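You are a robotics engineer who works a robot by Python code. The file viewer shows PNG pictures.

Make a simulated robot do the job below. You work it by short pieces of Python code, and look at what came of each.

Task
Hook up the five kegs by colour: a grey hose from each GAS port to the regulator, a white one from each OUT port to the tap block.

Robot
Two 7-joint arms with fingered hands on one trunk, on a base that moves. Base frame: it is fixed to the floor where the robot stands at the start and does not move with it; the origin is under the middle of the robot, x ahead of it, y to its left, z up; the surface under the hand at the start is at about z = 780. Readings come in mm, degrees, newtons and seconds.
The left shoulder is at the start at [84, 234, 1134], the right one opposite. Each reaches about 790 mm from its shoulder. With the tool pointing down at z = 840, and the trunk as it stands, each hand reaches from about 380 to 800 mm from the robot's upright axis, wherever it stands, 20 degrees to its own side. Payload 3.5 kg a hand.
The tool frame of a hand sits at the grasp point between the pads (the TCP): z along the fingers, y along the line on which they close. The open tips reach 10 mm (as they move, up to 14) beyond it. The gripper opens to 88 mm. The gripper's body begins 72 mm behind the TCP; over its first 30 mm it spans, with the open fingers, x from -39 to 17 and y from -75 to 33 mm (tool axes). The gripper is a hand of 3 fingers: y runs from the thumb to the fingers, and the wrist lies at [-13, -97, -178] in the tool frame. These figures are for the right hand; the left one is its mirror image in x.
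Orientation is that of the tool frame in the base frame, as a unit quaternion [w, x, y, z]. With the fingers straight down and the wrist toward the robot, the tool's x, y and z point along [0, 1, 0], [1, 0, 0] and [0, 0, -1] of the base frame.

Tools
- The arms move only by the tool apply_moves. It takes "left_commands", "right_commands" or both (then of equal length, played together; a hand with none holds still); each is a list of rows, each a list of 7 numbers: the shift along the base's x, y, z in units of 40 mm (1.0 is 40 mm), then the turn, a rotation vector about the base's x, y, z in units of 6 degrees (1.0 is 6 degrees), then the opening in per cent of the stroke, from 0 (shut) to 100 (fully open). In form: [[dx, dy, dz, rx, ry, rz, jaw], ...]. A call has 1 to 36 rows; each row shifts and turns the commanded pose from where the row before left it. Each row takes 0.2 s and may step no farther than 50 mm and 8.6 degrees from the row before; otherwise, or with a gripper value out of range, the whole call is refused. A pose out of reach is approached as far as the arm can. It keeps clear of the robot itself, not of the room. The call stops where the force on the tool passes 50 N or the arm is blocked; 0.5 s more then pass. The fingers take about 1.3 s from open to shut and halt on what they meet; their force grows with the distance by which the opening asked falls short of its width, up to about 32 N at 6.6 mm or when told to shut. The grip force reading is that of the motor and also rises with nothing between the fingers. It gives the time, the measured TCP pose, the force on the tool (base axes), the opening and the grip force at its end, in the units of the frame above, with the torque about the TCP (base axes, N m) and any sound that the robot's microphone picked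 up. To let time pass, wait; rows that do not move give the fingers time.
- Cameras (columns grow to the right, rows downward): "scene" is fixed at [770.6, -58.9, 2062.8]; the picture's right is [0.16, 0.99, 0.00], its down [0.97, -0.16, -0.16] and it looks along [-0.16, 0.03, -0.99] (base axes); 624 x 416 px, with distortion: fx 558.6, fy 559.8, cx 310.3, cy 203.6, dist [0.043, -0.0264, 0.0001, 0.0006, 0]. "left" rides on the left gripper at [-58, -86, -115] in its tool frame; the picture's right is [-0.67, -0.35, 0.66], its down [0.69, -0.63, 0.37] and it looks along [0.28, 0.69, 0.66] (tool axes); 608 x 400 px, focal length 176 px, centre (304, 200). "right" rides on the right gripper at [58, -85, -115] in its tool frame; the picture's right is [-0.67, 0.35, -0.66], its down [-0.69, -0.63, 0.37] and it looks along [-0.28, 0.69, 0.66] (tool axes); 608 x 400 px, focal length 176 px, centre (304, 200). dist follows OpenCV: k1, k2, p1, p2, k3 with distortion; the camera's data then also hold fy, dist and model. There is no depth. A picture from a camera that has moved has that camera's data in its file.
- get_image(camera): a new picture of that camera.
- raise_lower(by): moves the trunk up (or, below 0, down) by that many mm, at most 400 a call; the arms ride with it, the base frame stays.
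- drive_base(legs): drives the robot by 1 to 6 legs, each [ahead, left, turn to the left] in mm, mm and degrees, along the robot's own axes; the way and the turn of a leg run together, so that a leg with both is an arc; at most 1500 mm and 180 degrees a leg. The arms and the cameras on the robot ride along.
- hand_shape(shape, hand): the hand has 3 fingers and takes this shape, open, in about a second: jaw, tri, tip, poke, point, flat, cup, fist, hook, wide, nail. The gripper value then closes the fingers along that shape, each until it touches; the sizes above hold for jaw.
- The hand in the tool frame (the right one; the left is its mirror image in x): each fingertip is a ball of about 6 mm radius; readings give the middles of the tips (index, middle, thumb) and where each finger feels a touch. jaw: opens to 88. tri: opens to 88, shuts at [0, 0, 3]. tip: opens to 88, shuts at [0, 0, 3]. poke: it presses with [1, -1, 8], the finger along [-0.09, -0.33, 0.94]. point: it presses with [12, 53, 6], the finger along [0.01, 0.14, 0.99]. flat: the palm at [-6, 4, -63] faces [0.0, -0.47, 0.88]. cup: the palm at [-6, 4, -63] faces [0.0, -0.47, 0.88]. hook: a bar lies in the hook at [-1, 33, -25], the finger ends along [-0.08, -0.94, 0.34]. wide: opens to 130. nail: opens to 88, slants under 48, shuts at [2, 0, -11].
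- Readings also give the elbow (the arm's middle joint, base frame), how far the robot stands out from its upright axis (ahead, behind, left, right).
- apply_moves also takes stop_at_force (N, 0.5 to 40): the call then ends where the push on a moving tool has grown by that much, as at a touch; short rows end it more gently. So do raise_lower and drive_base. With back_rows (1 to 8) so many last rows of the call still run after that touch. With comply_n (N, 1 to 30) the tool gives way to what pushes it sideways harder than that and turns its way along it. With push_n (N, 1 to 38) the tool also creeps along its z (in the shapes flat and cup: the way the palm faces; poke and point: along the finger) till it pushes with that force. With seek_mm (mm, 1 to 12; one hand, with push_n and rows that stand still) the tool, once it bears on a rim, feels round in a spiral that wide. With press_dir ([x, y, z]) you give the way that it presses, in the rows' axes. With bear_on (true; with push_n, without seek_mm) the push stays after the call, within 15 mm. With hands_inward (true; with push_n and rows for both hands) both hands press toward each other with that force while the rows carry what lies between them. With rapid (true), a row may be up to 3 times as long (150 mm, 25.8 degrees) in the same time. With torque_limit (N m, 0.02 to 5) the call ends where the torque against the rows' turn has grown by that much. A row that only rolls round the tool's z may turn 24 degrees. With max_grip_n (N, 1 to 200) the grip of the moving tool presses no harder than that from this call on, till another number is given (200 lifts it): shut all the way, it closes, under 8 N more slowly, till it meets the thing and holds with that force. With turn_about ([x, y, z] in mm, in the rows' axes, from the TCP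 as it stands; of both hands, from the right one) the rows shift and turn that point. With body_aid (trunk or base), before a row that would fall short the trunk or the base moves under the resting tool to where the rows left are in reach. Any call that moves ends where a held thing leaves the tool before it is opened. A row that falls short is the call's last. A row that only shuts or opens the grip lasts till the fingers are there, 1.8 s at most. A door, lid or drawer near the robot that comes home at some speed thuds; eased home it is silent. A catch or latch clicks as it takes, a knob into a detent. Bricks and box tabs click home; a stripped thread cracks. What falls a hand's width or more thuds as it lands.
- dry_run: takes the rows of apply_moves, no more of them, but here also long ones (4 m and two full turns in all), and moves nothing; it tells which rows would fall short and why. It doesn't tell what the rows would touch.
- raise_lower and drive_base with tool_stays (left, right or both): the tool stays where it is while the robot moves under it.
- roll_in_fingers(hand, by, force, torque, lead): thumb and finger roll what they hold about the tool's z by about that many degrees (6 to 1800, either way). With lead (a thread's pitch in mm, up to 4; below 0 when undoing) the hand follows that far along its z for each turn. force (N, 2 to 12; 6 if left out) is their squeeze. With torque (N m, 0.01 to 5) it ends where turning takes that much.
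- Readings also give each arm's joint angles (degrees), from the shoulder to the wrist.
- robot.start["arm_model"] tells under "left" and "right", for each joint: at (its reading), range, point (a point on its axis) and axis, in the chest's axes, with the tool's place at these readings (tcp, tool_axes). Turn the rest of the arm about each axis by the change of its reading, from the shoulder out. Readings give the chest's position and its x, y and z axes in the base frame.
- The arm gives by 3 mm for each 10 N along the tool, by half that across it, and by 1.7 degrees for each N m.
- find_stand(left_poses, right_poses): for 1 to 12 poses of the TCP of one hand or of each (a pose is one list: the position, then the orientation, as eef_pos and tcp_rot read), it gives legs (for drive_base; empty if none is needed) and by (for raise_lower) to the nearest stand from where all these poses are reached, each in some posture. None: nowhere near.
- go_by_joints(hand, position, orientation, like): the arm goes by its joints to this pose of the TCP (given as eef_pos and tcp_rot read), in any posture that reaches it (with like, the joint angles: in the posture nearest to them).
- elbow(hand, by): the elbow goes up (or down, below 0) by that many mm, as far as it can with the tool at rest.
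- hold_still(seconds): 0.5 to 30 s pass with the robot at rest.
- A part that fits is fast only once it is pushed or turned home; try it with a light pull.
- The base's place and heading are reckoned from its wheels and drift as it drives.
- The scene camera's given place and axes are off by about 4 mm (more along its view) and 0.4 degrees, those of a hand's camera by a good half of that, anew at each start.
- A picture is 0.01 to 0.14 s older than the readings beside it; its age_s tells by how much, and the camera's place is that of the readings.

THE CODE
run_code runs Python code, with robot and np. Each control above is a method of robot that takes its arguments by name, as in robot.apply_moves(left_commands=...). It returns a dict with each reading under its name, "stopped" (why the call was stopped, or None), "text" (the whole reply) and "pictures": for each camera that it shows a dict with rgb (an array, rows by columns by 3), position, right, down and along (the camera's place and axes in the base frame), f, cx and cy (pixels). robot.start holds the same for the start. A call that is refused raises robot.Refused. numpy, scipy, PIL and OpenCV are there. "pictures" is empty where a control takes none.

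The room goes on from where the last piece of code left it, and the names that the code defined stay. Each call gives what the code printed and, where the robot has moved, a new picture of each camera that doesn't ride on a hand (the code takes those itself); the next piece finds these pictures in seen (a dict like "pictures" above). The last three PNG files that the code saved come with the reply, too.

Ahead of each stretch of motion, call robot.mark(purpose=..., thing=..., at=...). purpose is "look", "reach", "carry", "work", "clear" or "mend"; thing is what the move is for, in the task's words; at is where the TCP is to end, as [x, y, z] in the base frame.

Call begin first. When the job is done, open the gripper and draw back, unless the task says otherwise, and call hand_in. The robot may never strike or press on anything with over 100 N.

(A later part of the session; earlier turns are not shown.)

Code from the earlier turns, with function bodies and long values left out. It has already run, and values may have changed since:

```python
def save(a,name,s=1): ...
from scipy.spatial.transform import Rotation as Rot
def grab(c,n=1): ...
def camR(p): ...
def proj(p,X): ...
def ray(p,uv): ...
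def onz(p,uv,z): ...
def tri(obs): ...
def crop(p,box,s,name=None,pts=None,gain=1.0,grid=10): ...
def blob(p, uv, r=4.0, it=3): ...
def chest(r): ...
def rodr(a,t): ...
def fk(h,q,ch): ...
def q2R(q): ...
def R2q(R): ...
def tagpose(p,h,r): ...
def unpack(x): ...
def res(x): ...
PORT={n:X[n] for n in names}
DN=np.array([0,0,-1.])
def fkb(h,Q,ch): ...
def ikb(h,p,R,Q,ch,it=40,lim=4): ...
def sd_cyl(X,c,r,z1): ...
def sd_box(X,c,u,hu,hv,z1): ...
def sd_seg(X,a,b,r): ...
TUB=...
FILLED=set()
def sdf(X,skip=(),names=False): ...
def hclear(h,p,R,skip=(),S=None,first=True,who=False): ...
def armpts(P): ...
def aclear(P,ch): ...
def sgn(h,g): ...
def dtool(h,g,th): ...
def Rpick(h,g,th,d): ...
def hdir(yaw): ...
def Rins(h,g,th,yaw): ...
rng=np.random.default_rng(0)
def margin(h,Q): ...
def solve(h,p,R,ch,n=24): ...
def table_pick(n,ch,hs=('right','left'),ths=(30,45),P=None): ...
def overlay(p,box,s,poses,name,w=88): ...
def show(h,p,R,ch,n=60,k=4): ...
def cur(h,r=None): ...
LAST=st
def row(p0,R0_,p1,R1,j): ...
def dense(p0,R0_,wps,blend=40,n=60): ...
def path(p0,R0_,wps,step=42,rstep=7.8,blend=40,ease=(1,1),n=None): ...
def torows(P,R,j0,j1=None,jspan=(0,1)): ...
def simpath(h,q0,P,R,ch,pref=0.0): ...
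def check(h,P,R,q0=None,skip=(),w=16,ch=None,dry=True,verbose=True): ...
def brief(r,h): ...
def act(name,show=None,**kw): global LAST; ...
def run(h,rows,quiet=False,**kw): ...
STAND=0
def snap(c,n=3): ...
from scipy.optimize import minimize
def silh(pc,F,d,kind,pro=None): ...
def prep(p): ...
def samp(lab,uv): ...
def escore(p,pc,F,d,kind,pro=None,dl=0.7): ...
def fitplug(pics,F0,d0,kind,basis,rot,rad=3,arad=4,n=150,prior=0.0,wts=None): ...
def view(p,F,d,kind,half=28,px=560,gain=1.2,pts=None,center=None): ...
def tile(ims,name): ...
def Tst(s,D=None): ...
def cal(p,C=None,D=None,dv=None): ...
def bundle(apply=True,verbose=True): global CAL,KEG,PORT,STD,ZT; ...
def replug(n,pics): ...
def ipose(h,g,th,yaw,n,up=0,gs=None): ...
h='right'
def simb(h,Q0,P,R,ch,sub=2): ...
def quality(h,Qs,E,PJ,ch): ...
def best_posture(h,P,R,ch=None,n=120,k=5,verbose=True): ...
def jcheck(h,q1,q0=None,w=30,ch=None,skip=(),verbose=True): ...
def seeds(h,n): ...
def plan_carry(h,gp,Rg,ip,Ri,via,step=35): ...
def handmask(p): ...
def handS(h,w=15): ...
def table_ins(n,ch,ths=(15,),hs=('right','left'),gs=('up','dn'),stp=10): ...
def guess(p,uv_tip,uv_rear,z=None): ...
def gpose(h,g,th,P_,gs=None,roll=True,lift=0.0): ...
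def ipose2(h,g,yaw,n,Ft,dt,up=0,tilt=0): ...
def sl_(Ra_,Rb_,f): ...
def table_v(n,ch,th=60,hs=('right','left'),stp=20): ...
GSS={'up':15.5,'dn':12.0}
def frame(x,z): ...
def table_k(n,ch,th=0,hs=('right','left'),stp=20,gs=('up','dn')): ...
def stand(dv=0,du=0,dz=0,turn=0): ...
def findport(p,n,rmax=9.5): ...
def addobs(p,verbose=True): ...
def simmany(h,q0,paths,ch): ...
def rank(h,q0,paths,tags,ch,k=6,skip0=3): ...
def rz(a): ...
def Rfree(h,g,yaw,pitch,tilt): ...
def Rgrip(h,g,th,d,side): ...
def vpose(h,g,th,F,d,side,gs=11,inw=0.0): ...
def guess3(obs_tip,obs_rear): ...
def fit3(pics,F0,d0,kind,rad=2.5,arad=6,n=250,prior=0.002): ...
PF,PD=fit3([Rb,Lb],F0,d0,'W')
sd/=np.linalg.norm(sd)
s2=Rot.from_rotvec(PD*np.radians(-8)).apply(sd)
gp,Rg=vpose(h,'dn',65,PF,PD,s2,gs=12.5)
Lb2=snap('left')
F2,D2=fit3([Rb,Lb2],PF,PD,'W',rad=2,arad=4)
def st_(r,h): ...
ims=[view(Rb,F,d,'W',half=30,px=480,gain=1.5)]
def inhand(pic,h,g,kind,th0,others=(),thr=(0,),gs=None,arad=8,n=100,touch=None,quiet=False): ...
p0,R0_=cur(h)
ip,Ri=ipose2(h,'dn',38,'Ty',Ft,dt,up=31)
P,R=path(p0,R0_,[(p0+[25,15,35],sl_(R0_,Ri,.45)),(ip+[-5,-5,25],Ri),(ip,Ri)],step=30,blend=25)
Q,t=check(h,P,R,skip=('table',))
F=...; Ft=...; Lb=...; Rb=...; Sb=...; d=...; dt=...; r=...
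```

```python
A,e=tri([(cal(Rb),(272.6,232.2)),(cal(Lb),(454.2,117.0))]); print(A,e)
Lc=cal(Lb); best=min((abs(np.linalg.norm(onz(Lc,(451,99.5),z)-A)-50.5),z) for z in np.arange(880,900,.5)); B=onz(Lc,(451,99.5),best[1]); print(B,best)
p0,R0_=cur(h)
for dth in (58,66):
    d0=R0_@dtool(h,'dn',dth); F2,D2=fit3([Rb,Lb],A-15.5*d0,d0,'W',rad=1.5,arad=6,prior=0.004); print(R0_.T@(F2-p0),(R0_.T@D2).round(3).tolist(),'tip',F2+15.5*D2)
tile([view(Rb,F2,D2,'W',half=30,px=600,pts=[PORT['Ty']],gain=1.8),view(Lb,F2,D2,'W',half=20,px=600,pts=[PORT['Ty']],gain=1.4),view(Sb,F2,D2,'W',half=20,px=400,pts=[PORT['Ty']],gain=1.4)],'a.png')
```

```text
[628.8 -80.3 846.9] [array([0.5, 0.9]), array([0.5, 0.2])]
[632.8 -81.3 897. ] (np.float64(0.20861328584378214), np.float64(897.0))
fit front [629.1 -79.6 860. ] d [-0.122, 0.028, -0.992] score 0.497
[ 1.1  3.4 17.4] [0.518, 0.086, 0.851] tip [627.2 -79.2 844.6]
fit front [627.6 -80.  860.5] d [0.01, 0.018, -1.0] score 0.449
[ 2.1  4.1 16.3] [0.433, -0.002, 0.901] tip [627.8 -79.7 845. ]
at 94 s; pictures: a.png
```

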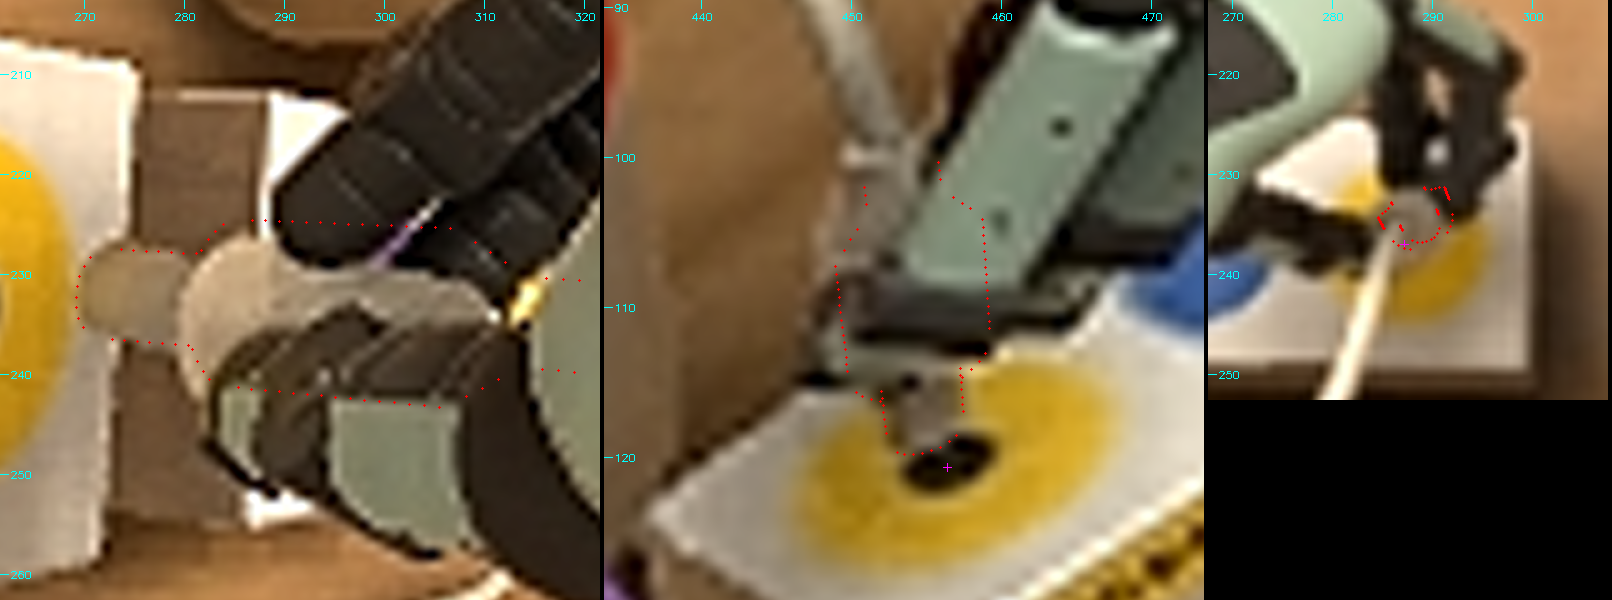

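```python
def snap(c,n=1):
    global LAST
    acc=0
    for i in range(n):
        r=robot.get_image(camera=c); p=dict(r['pictures'][c]); acc=acc+p['rgb'].astype(np.float32)
    if 'right_eef_pos' in r: LAST=r
    p['rgb']=acc/n; p['name']=c; p['stand']=STAND
    if c!='scene': tagpose(p,c,LAST); p['cx']-=0.5; p['cy']-=0.5
    return p
def align_rows(h,tip,d,target,jaw=0,n=3,frac=1.0):
    p0,R0_=cur(h); ax=np.cross(d,DN); ang=np.arcsin(min(np.linalg.norm(ax),1)); Rr=Rot.from_rotvec(ax/max(np.linalg.norm(ax),1e-9)*ang*frac).as_matrix()
    p1=np.array(target)-Rr@(tip-p0); P,R=path(p0,R0_,[(p1,Rr@R0_)],n=n); return torows(P,R,jaw)
r0=robot.get_image(camera='left'); print([k for k in r0 if 'right' in k][:4],r0.get('right_eef_pos'),r0['t'] if 't' in r0 else None)
if 'right_eef_pos' in r0: LAST=r0
tip=np.array([628.0,-79.8,845.6]); port=PORT['Ty']+[0,0.8,0]
rows=align_rows(h,tip,np.array([-0.11,0.03,-0.993]),port+[0,0,4])
robot.mark(purpose='work',thing='push the white plug into the yellow tap port',at=[float(v) for v in cur(h)[0]+port-tip-[0,0,15]])
r=run(h,rows,quiet=True); st_(r,h); z0=r['right_eef_pos'][2]
r=run(h,[[0,0,-3/40,0,0,0,0]]*7,quiet=True,stop_at_force=6); st_(r,h); print('depth',z0-4-r['right_eef_pos'][2])
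Rb=snap('right'); Lb=snap('left')
tile([crop(Rb,(245,195,335,275),8,gain=1.8),crop(Lb,(430,90,490,140),12,gain=1.4)],'a.png')
```

```text
[] None None
t 95.3 None pos [625.5, -90.7, 864.0] F [-1.0, -0.5, 0.3] w 8.0 gf 7.9 touch [[2.3, 5.5, 4.8], [-7.9, 8.5, 2.9], [-2.3, -6.0, 3.1]] 
t 97.2 stopped in row 7 (right hand): the force on the tool changed by as much as was asked; the commanded pose now lies on the row's line, as far along as the tool got pos [624.6, -88.5, 851.7] F [0.2, -1.1, 1.5] w 6.9 gf 7.3 touch [[1.9, 6.0, 6.0], [-7.9, 8.1, 3.3], [-1.8, -5.3, 2.9]] 
depth 8.299999999999955
at 97 s; pictures: scene, a.png
```

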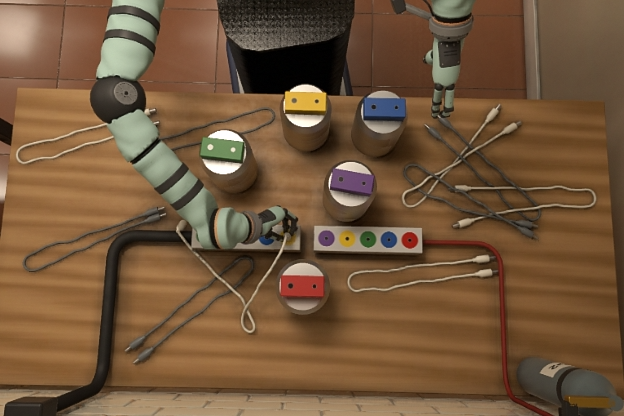

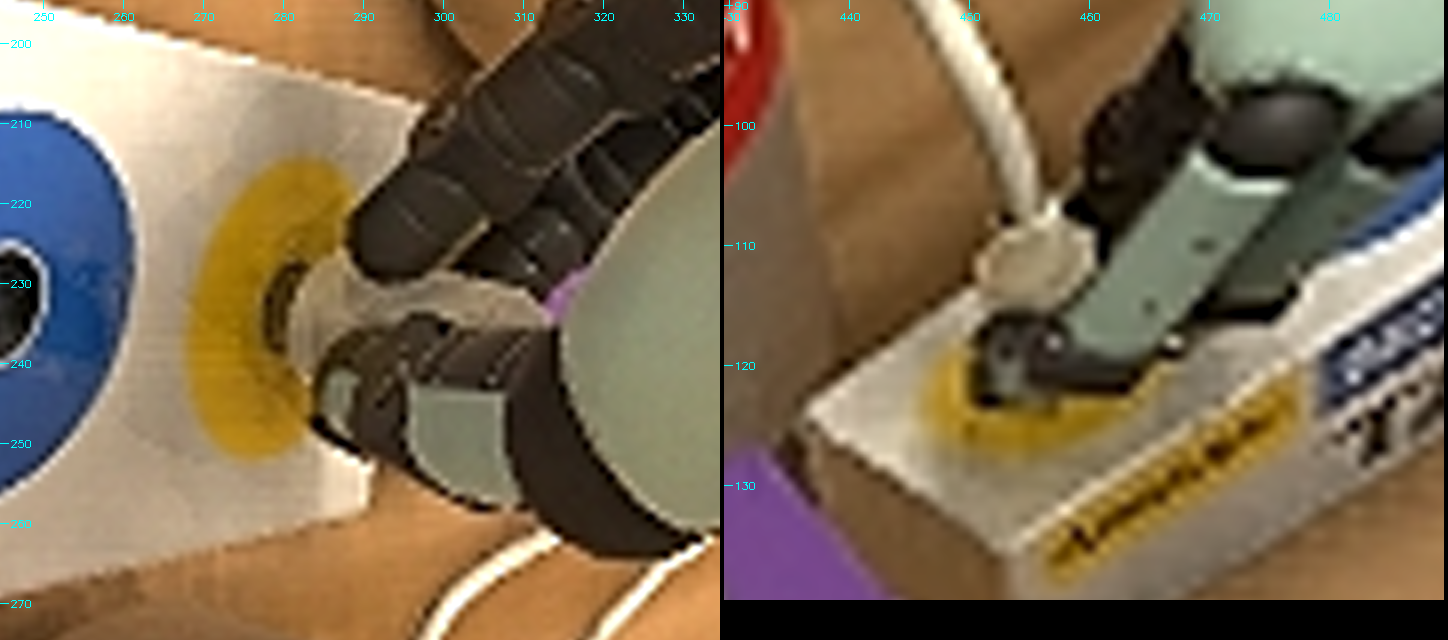

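```python
r=run(h,[[0,0,0,0,0,0,0]]+[[0,0,-2.5/40,0,0,0,0]]*6,quiet=True,stop_at_force=12,max_grip_n=15); st_(r,h); print('depth',z0-4-r['right_eef_pos'][2])
Rb=snap('right'); Lb=snap('left')
tile([crop(Rb,(245,195,335,275),8,gain=1.8),crop(Lb,(430,90,490,140),12,gain=1.4)],'a.png')
```

```text
t 98.8 stopped in row 6 (right hand): the force on the tool changed by as much as was asked; the commanded pose now lies on the row's line, as far along as the tool got pos [624.9, -88.9, 849.4] F [-1.5, 1.2, 0.9] w 6.7 gf 14.9 touch [[0.6, 7.1, 7.2], [-8.1, 9.6, 3.8], [-1.7, -5.2, 2.9]] 
depth 10.600000000000023
at 99 s; pictures: scene, a.png
```

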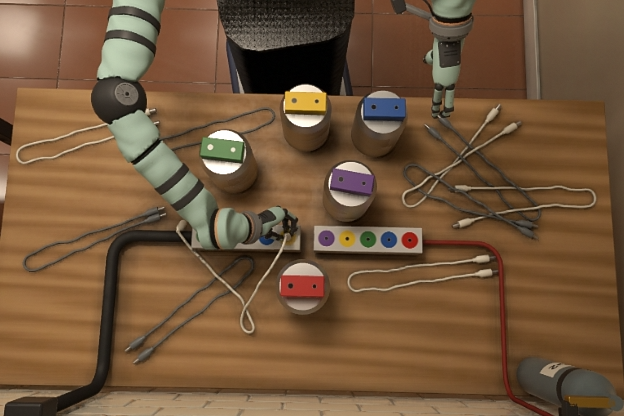

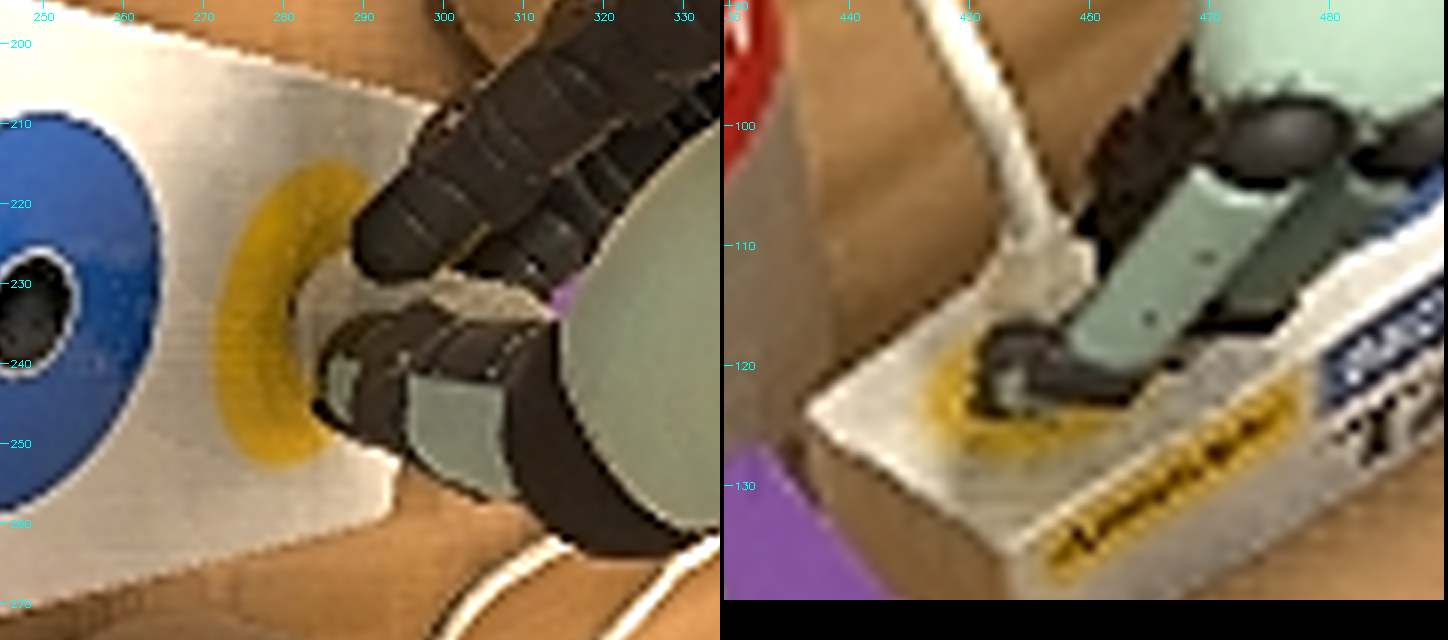

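```python
handmask(Rb); handmask(Lb); p0,R0_=cur(h); port=PORT['Ty']+[0,0.8,0]
def gapscan(pics,n,kind,off=(0,0,0)):
    out=[]
    for gp_ in np.arange(-2,12.1,1): out.append((gp_,[round(escore(p,cal(p),PORT[n]+off+[0,0,gp_],DN,kind),2) for p in pics]))
    return out
print(gapscan([Rb,Lb],'Ty','W',np.array([0,.8,0])))
print('plug axis in tool',[R0_.T@(port+[0,0,z]-p0) for z in (15,20)],(R0_.T@DN).round(2).tolist(),LAST['right_fingertips'])
ims=[]
for g_ in (1,4):
    ims+=[view(Rb,port+[0,0,g_],DN,'W',half=22,px=400,gain=2),view(Lb,port+[0,0,g_],DN,'W',half=16,px=400,gain=1.3)]
tile(ims,'a.png')
```

```text
[(np.float64(-2.0), [np.float32(0.12), np.float32(0.23)]), (np.float64(-1.0), [np.float32(0.13), np.float32(0.23)]), (np.float64(0.0), [np.float32(0.15), np.float32(0.23)]), (np.float64(1.0), [np.float32(0.17), np.float32(0.23)]), (np.float64(2.0), [np.float32(0.16), np.float32(0.23)]), (np.float64(3.0), [np.float32(0.16), np.float32(0.22)]), (np.float64(4.0), [np.float32(0.14), np.float32(0.23)]), (np.float64(5.0), [np.float32(0.11), np.float32(0.25)]), (np.float64(6.0), [np.float32(0.11), np.float32(0.26)]), (np.float64(7.0), [np.float32(0.11), np.float32(0.29)]), (np.float64(8.0), [np.float32(0.12), np.float32(0.3)]), (np.float64(9.0), [np.float32(0.13), np.float32(0.3)]), (np.float64(10.0), [np.float32(0.12), np.float32(0.3)]), (np.float64(11.0), [np.float32(0.13), np.float32(0.31)]), (np.float64(12.0), [np.float32(0.15), np.float32(0.31)])]
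plug axis in tool [array([-4.1,  1.4,  7.6]), array([-6.7,  1. ,  3.3])] [0.51, 0.08, 0.86] [[4.7, 6.3, 2.3], [-9.4, 11.9, 2.8], [-0.1, -8.1, 2.1]]
at 99 s; pictures: a.png
```

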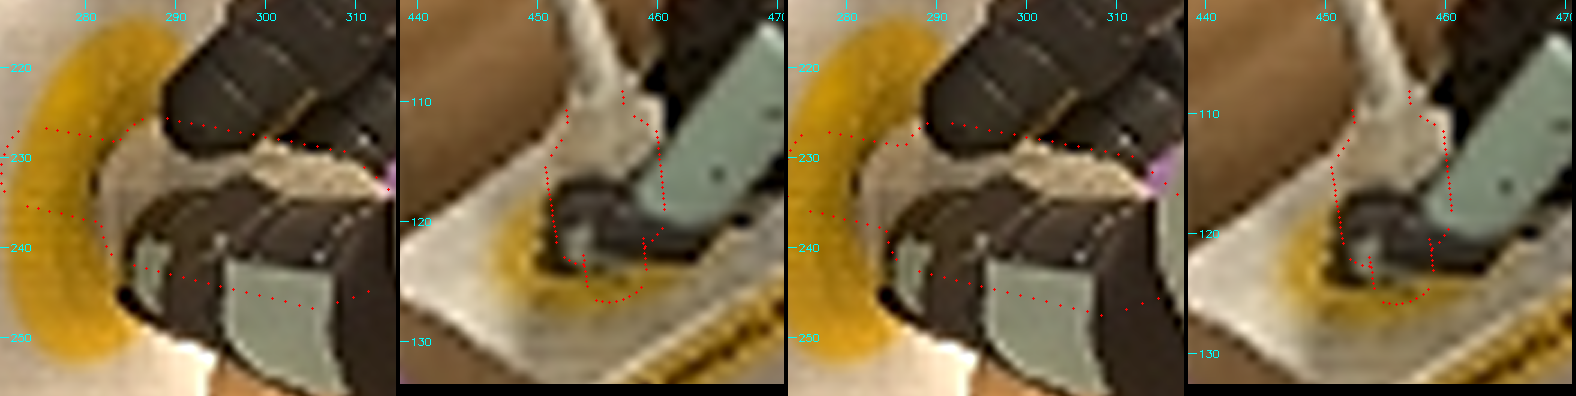

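```python
p0,R0_=cur(h); Rn=Rins(h,'dn',62,38); p1=port+[0,0,17]-Rn@np.array([-1.5,0,3]); print(p1-p0)
r=run(h,[[0,0,0,0,0,0,28]],quiet=True)
p0,R0_=cur(h); P,R=path(p0,R0_,[(p1,Rn)],n=2); r=run(h,torows(P,R,28),quiet=True); st_(r,h)
Rb=snap('right',3); Lb=snap('left',3); handmask(Rb); handmask(Lb)
F2,D2=fit3([Rb,Lb],port+[0,0,4],DN,'W',rad=2.5,arad=4,prior=0.004); print(F2-PORT['Ty'])
tile([view(Rb,F2,D2,'W',half=30,px=720,gain=2),view(Lb,F2,D2,'W',half=20,px=720,gain=1.3)],'a.png')
```

```text
[ 3.   3.7 -0.6]
t 101.0 None pos [628.8, -86.0, 848.4] F [0.1, -0.4, 0.0] w 26.5 gf 0.1 touch None 
fit front [630.3 -84.1 833. ] d [-0.016, 0.028, -0.999] score 0.5
[0.2 0.2 3.1]
at 101 s; pictures: scene, a.png
```

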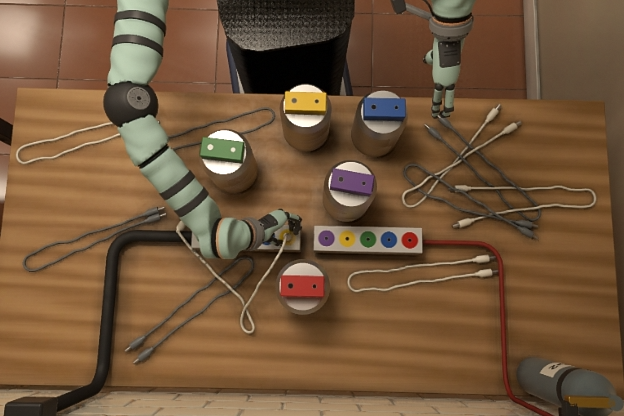

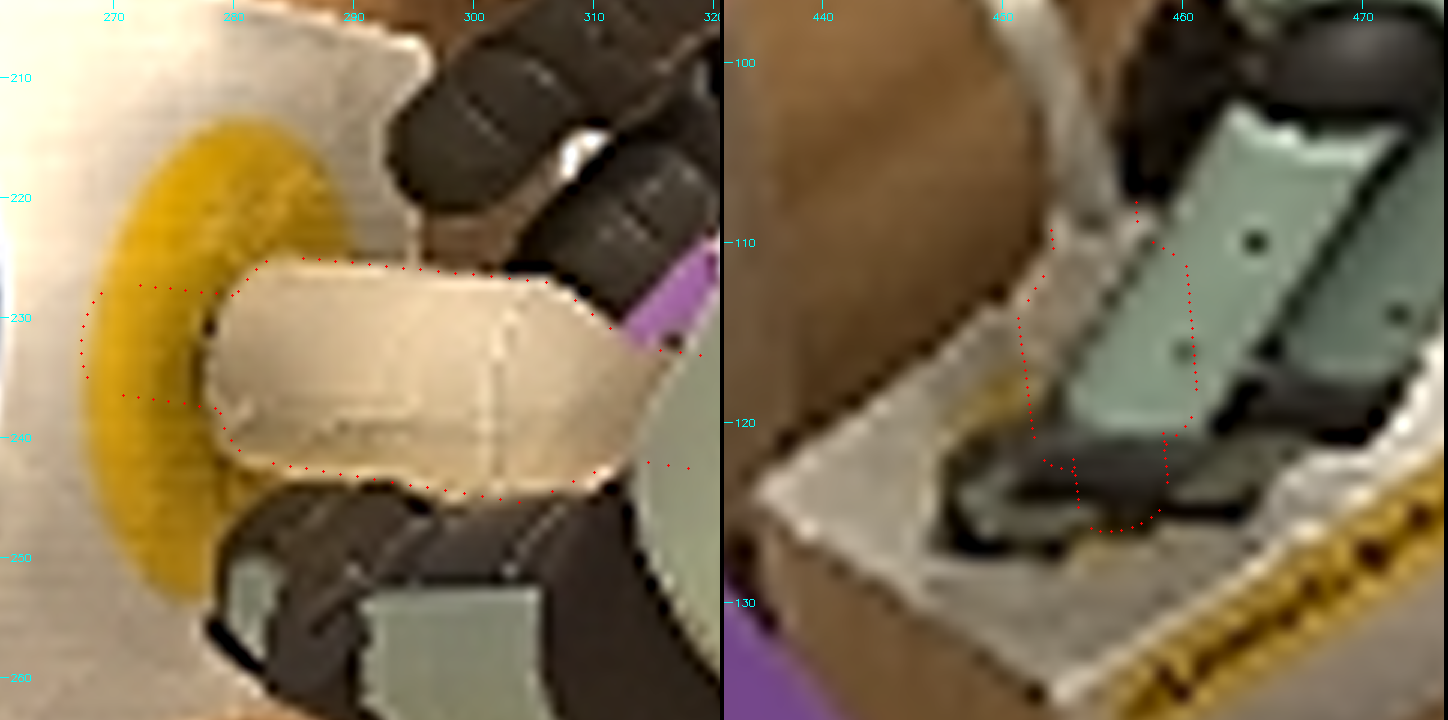

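```python
r=run(h,[[0,0,0,0,0,0,0]],quiet=True,max_grip_n=24); st_(r,h); z0=r['right_eef_pos'][2]
r=run(h,[[0,0,-2.5/40,0,0,0,0]]*7,quiet=True,stop_at_force=20); st_(r,h); print('down',z0-r['right_eef_pos'][2]); print(r['text'][-600:])
Rb=snap('right'); Lb=snap('left')
tile([crop(Rb,(245,195,335,275),8,gain=1.8),crop(Lb,(430,90,490,140),12,gain=1.4)],'a.png')
```

```text
t 102.3 None pos [629.0, -85.8, 848.5] F [-0.3, 0.6, 0.2] w 11.5 gf 11.9 touch [[4.0, 6.0, 2.5], [-6.6, 3.4, 2.6], [0.6, -9.5, 2.2]] 
t 104.2 stopped in row 7 (right hand): the force on the tool changed by as much as was asked; the commanded pose now lies on the row's line, as far along as the tool got pos [627.9, -86.5, 843.7] F [-2.5, 0.8, 4.3] w 6.7 gf 23.4 touch [[4.2, 5.7, 4.5], [-9.3, 4.9, 2.2], [-1.7, -8.4, 2.0]] snap
down 4.7999999999999545
4, 2.0]]
right_joint angles: [97.9, 40.3, -106.4, 55.0, -33.5, 66.4, 27.3]
right_elbow: [384.1, -314.2, 1117.4]
right joints allow a turn about the tool's z of: [230.0, -200.0]
trunk travel left (down, up): [-185.0, 269.0]
robot x, y, heading: [-5.1, 2.4, -0.0]
stands out: [680.0, 230.0, 537.0, 389.0]
chest position: [31.3, 0.5, 1105.6]
chest axes: [[0.9811, -0.0001, -0.1937], [0.0, 1.0, -0.0006], [0.1937, 0.0006, 0.9811]]
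heard: snap
stopped in row 7 (right hand): the force on the tool changed by as much as was asked; the commanded pose now lies on the row's line, as far along as the tool got
at 104 s; pictures: scene, a.png
```

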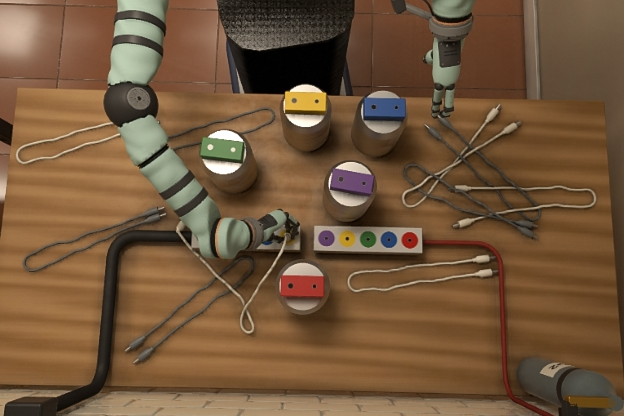

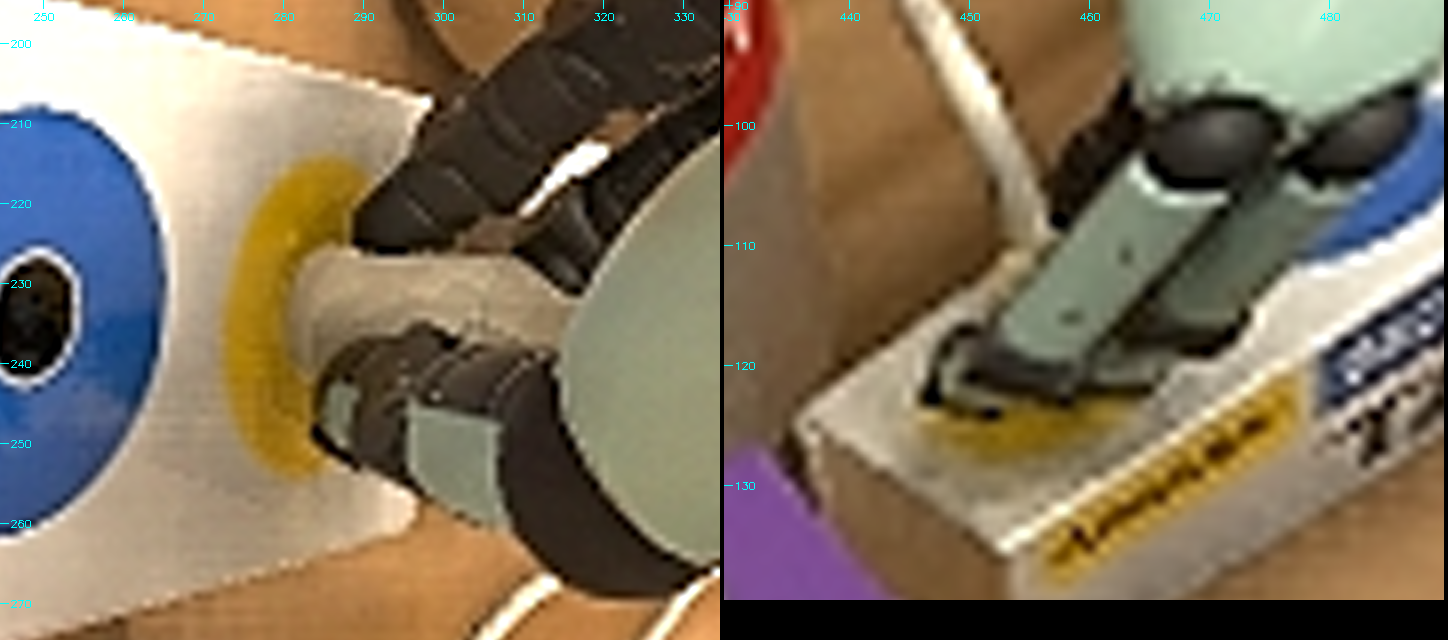

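```python
FILLED.add('Ty'); p0,R0_=cur(h)
tgt=np.array([540,-290,930.]); Rn=Rins(h,'dn',80,5)
P,R=path(p0,R0_,[(p0-35*hdir(38)+[0,0,30],R0_),([570,-200,925],sl_(R0_,Rn,.5)),(tgt,Rn)],step=35,blend=20)
Q,t=check(h,P,R,skip=('table','Ty'),w=30)
robot.mark(purpose='clear',thing='white plug in the yellow tap port',at=[float(v) for v in tgt])
r=run(h,[[0,0,0,0,0,0,33]],quiet=True); r=run(h,torows(P,R,33))
Rb=snap('right',3); Sb=snap('scene',3); Lb=snap('left',3); save(Rb['rgb']*1.0,'a.png',2); crop(Sb,(130,170,330,350),6,'b.png')
```

```text
rows 9 hand clear (19.0, 'tap', [2.0, -24.0, -15.0]) at 0 | sim err 0 margin 23 arm clear 67@0 minJ6 60 end [ 116.   77. -124.   86.  -37.   62.   61.] elbow [ 274. -451. 1221.]
  dry: every row is in reach
right t 108.8 stopped None pos [541.2, -290.3, 930.1] F [1.0, 0.2, 0.7] T [0.02, -0.01, -0.03] w 30.0 gf 0.0 
   q [113.5, 76.6, -122.0, 86.1, -38.0, 62.1, 61.1] elbow [274.3, -451.1, 1226.4]
   right joints allow a turn about the tool's z of : [50.0, -290.0]
at 109 s; pictures: scene, a.png, b.png
```

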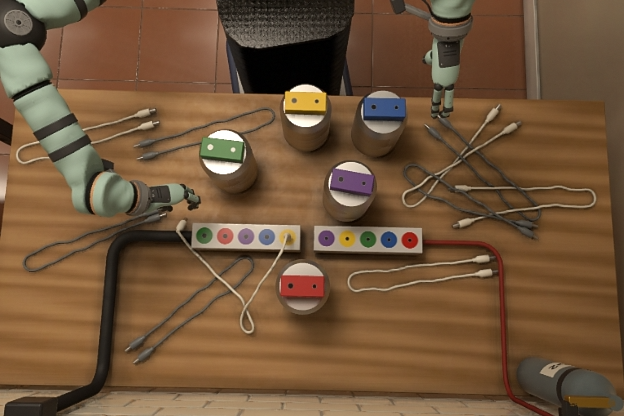

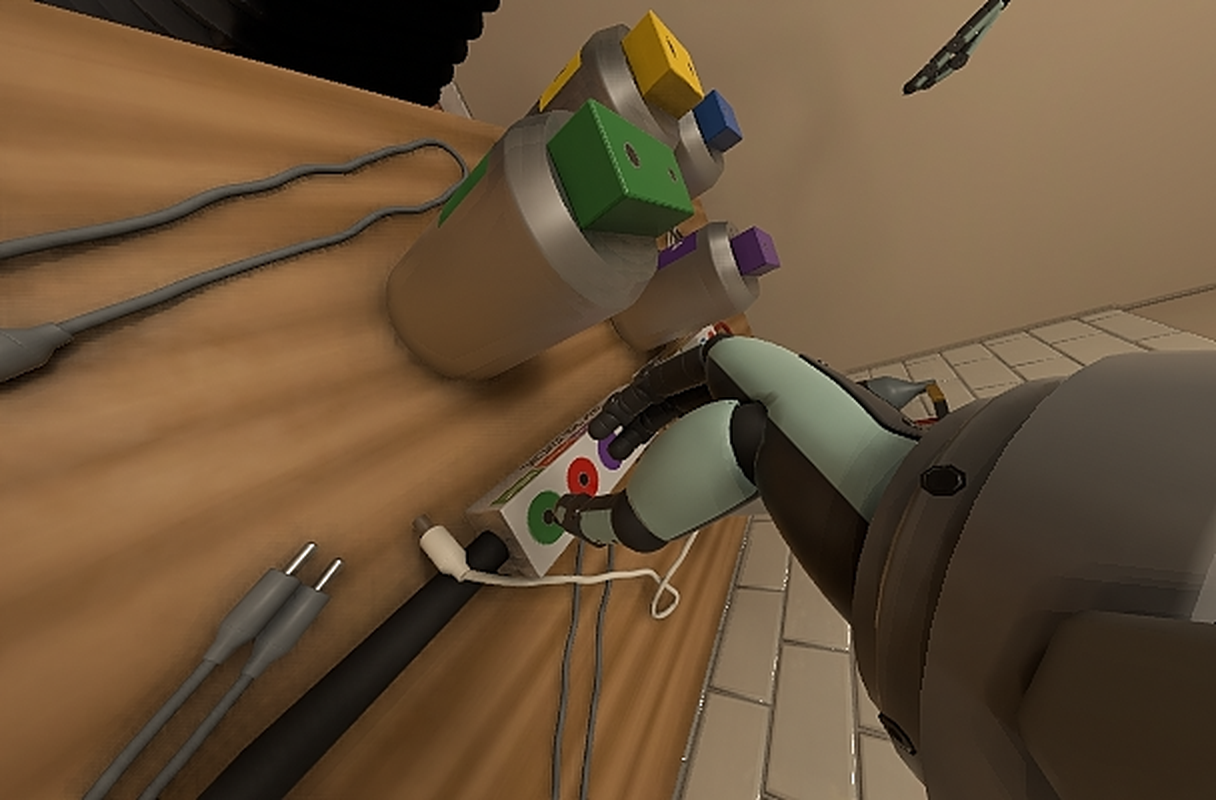

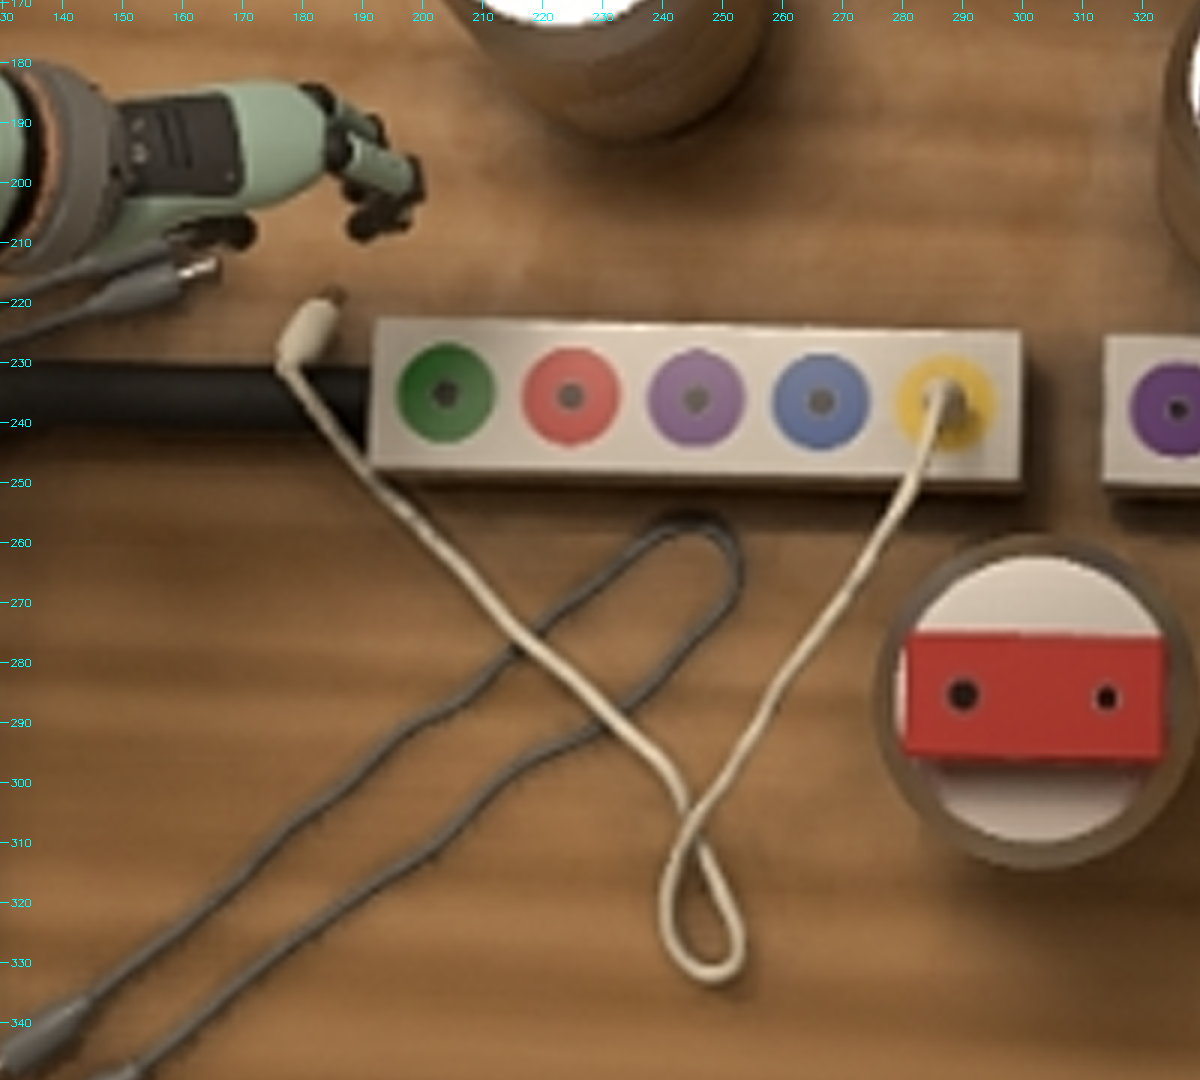

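```python
handmask(Rb)
F0,d0=guess3([(Rb,(210,258.5)),(Sb,(185.6,218.3))],[(Rb,(232,288)),(Sb,(177.3,230.5))])
PF,PD=fit3([Rb,Sb],F0,d0,'W'); tile([view(Rb,PF,PD,'W',half=30,px=560,gain=1.4),view(Sb,PF,PD,'W',half=18,px=560,gain=1.3)],'a.png')
TUB[0]=([590,-300,803],[567,-425,793],12)
def vopts(h,F,d,ths=(55,65,75),gs=('dn','up'),rolls=(-30,0,30),w=26,ch=None,skip=()):
    sd=np.cross(DN,d); sd/=np.linalg.norm(sd); ch=ch or chest(LAST)
    for g in gs:
      for th in ths:
        for roll in rolls:
            s2=Rot.from_rotvec(d*np.radians(roll)).apply(sd*sgn(h,g)); p,R=vpose(h,g,th,F,d,s2,gs=12.5); c=hclear(h,p,R,S=handS(h,w),who=True,skip=skip)
            if c[0]>0:
                s=solve(h,p,R,ch,20)
                if s is not None: print(h,g,th,roll,c,'z',R[:,2].round(2).tolist(),s[0][0].round().astype(int).tolist(),'%.0f'%s[1][0])
vopts(h,PF,PD)
table_v('yO',chest(LAST),62,('right',),stp=15)
```

```text
tip [ 543.8 -309.2  781.3] rear [ 575.6 -324.9  819.1] len 51.8 [array([-0. ,  0.2]), array([ 0.1, -0.1])] [array([ 0.2, -1.4]), array([-0.5,  0.5])]
fit front [ 553.9 -315.3  793.2] d [-0.652, 0.282, -0.704] score 0.807
right dn 55 -30 (1.3, 'tube', [-9.0, 18.0, 3.0]) z [-0.1, 0.36, -0.93] [73, 49, -89, 24, -51, 112, 32] 22
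yO 62 right up -180:26/30 -165:26/30 -150:26/30 -135:26/30 -120:26/30 -105:27/30 -90:28/29 -75:28/22 -60:28/23 -45:28/19 -30:28/23 -15:28/15 0:28/18 15:28/19 30:28/9 135:28/13 150:28/21 165:26/27
yO 62 right dn -180:25/24 -165:25/17 -150:25/24 -120:25/29 -105:25/30 -90:26/23 -75:26/16 -60:26/9 30:26/12 45:26/19 60:26/26 75:25/30 90:26/30 105:26/30 120:26/30 135:26/30 150:25/30 165:25/30
at 109 s; pictures: a.png
```

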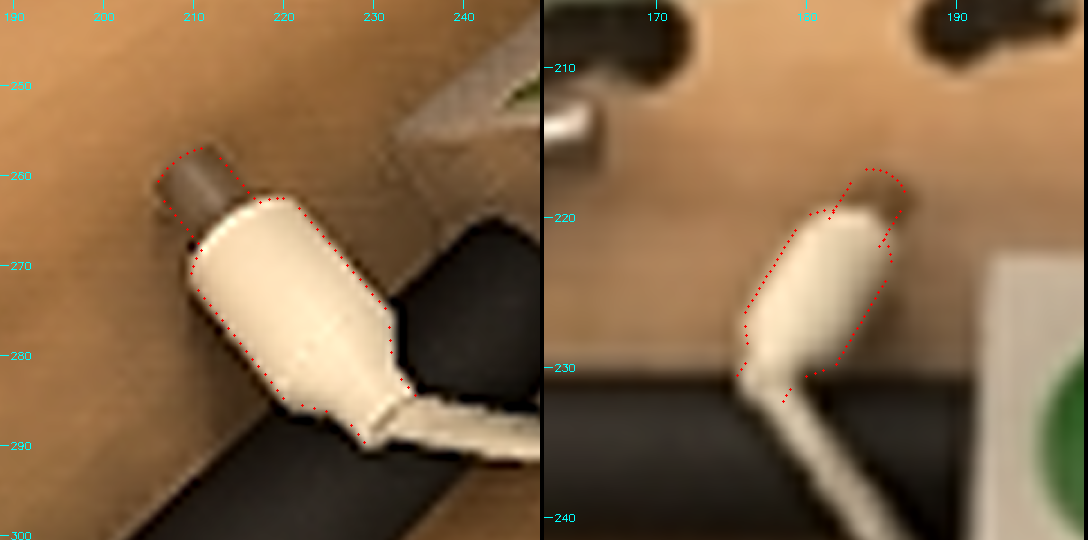

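```python
def vscan(h,F,d,ths=(40,50,60,70,80,90),w=22,ch=None,skip=(),gs=12.5,top=12,minc=-1,extra=None):
    sd=np.cross(DN,d) if abs(d[2])<0.99 else np.array([0,1.,0]); sd/=np.linalg.norm(sd); ch=ch or chest(LAST); S=handS(h,w); out=[]
    for g in ('dn','up'):
      for th in ths:
        for roll in range(-180,180,15):
            s2=Rot.from_rotvec(d*np.radians(roll)).apply(sd); p,R=vpose(h,g,th,F,d,s2,gs=gs); c=hclear(h,p,R,S=S,who=True,skip=skip)
            if c[0]>minc: out.append((c,g,th,roll,p,R))
    out.sort(key=lambda x:-x[0][0]); k=0; res_=[]
    for c,g,th,roll,p,R in out:
        s=solve(h,p,R,ch,16)
        if s is not None and s[1][0]>8:
            print(g,th,roll,c,'z',R[:,2].round(2).tolist(),s[0][0].round().astype(int).tolist(),'%.0f'%s[1][0]); res_.append((g,th,roll,p,R)); k+=1
            if k>=top: break
    return res_
_=vscan(h,PF,PD,gs=11.5)
```

```text
dn 40 -45 (2.0, 'tube', [1.0, -19.0, -6.0]) z [0.15, 0.53, -0.84] [71, 52, -94, 29, -34, 111, 9] 27
dn 40 -30 (1.8, 'tube', [-9.0, 16.0, 3.0]) z [0.16, 0.35, -0.92] [61, 64, -68, 56, -48, 80, 44] 30
dn 50 -30 (1.4, 'tube', [-9.0, 16.0, 3.0]) z [-0.01, 0.36, -0.93] [78, 56, -106, 39, -28, 96, 32] 30
up 50 165 (0.8, 'tube', [5.0, 16.0, 3.0]) z [-0.03, 0.2, -0.98] [89, 54, -96, 73, -130, 106, -74] 30
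up 40 165 (0.7, 'tube', [5.0, 16.0, 3.0]) z [0.14, 0.16, -0.98] [103, 54, -120, 83, -114, 84, -49] 22
up 60 165 (-0.3, 'tube', [5.0, 21.0, -7.0]) z [-0.2, 0.23, -0.95] [91, 48, -100, 60, -123, 111, -89] 30
up 50 -180 (-0.9, 'tap', [3.0, -24.0, -24.0]) z [-0.08, 0.04, -1.0] [95, 43, -109, 60, -123, 114, -72] 24
at 109 s; pictures: none, as the robot has not moved
```

```python
def sidev(d,roll):
    sd=np.cross(DN,d); sd/=np.linalg.norm(sd); return Rot.from_rotvec(d*np.radians(roll)).apply(sd)
gp,Rg=vpose(h,'dn',50,PF,PD,sidev(PD,-30),gs=11.5); p0,R0_=cur(h); hov=gp-35*Rg[:,2]
P,R=path(p0,R0_,[(gp-75*Rg[:,2],Rg),(hov,Rg)],step=30,blend=20)
Q,t=check(h,np.concatenate([P,[gp]]),np.concatenate([R,[Rg]]),w=22)
ip,Ri=ipose(h,'dn',52,70,'yO',up=30,gs=12)
Pc,Rc_=path(gp,Rg,[(gp-60*Rg[:,2],Rg),([545,-290,1080],sl_(Rg,Ri,.4)),([430,-70,1270],Ri),(ip+[0,0,40],Ri),(ip,Ri)],step=48,blend=70)
Q,t2=check(h,np.concatenate([P,Pc]),np.concatenate([R,Rc_]),w=22)
if 'every row' in t:
    robot.mark(purpose='reach',thing='white hose for the yellow keg, second plug',at=[float(v) for v in gp])
    r=run(h,torows(P,R,25))
    Rb2=snap('right',2); handmask(Rb2); PF,PD=fit3([Rb2,Rb],PF,PD,'W',rad=2,arad=4); tile([view(Rb2,PF,PD,'W',half=40,px=640,gain=1.5),view(Rb,PF,PD,'W',half=30,px=600,gain=1.4)],'a.png')
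```

```text
rows 7 hand clear (5.5, 'tap', [-10.0, 26.0, -16.0]) at 7 | sim err 0 margin 27 arm clear 91@6 minJ6 66 end [  80.   55. -112.   39.  -23.   96.   30.] elbow [ 329. -411. 1074.]
  dry: every row is in reach
rows 26 hand clear (5.5, 'tap', [-10.0, 26.0, -16.0]) at 7 | sim err 0 margin 27 arm clear 91@6 minJ6 56 end [ 119.   65. -102.  117.  -32.   56.   31.] elbow [ 308. -398. 1255.]
  dry: every row is in reach
right t 110.9 stopped None pos [557.6, -331.2, 834.6] F [-0.3, -0.8, 0.3] T [0.03, -0.02, 0.03] w 21.2 gf 0.1 
   q [81.4, 58.8, -110.9, 42.1, -25.4, 96.8, 30.9] elbow [320.9, -423.2, 1099.5]
   right joints allow a turn about the tool's z of : [220.0, -10.0]
fit front [ 553.2 -315.9  794.5] d [-0.639, 0.272, -0.719] score 0.813
at 111 s; pictures: scene, a.png
```

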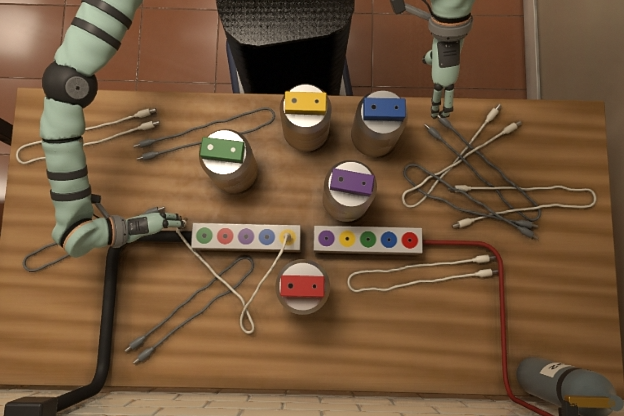

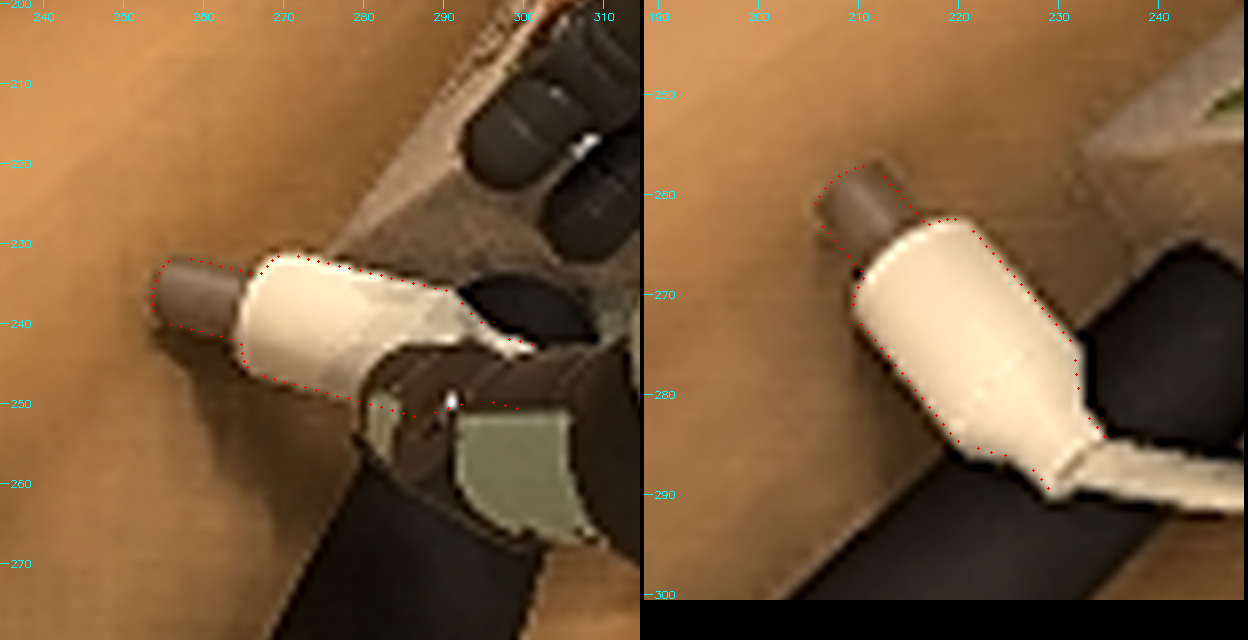

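```python
def vpose(h,g,th,F,d,side,gs=12,cx=-0.7,inw=0.0):
    R=Rgrip(h,g,th,d,side); c=np.array([cx*(1 if h=='right' else -1),0,3-inw]); return F-gs*d-R@c,R
gp,Rg=vpose(h,'dn',50,PF,PD,sidev(PD,-30),gs=12); p0,R0_=cur(h)
ip,Ri=ipose(h,'dn',52,70,'yO',up=31,gs=12)
Pc,Rc_=path(gp,Rg,[(gp-60*Rg[:,2],Rg),([545,-290,1080],sl_(Rg,Ri,.4)),([430,-70,1270],Ri),(ip+[0,0,40],Ri),(ip,Ri)],step=48,blend=70)
P,R=path(p0,R0_,[(gp-15*Rg[:,2],Rg),(gp,Rg)],step=10,blend=8)
r=run(h,torows(P,R,25),quiet=True); st_(r,h); print(gp)
Rb2=snap('right',2); handmask(Rb2); F2,D2=fit3([Rb2,Rb],PF,PD,'W',rad=2,arad=4); p0,R0_=cur(h); print('centre in tool',R0_.T@(F2-12*D2-p0),(R0_.T@D2).round(2).tolist())
tile([view(Rb2,F2,D2,'W',half=35,px=640,gain=1.5)],'a.png')
```

```text
t 112.1 None pos [561.7, -321.7, 804.6] F [-0.9, 0.1, -0.4] w 21.1 gf 0.1 touch [None, [-10.6, 39.0, -11.3], None] 
[ 560.2 -320.2  805.9]
fit front [ 553.  -315.5  793.9] d [-0.624, 0.281, -0.729] score 0.833
centre in tool [1.3 1.9 2.8] [0.62, -0.01, 0.78]
at 112 s; pictures: scene, a.png
```

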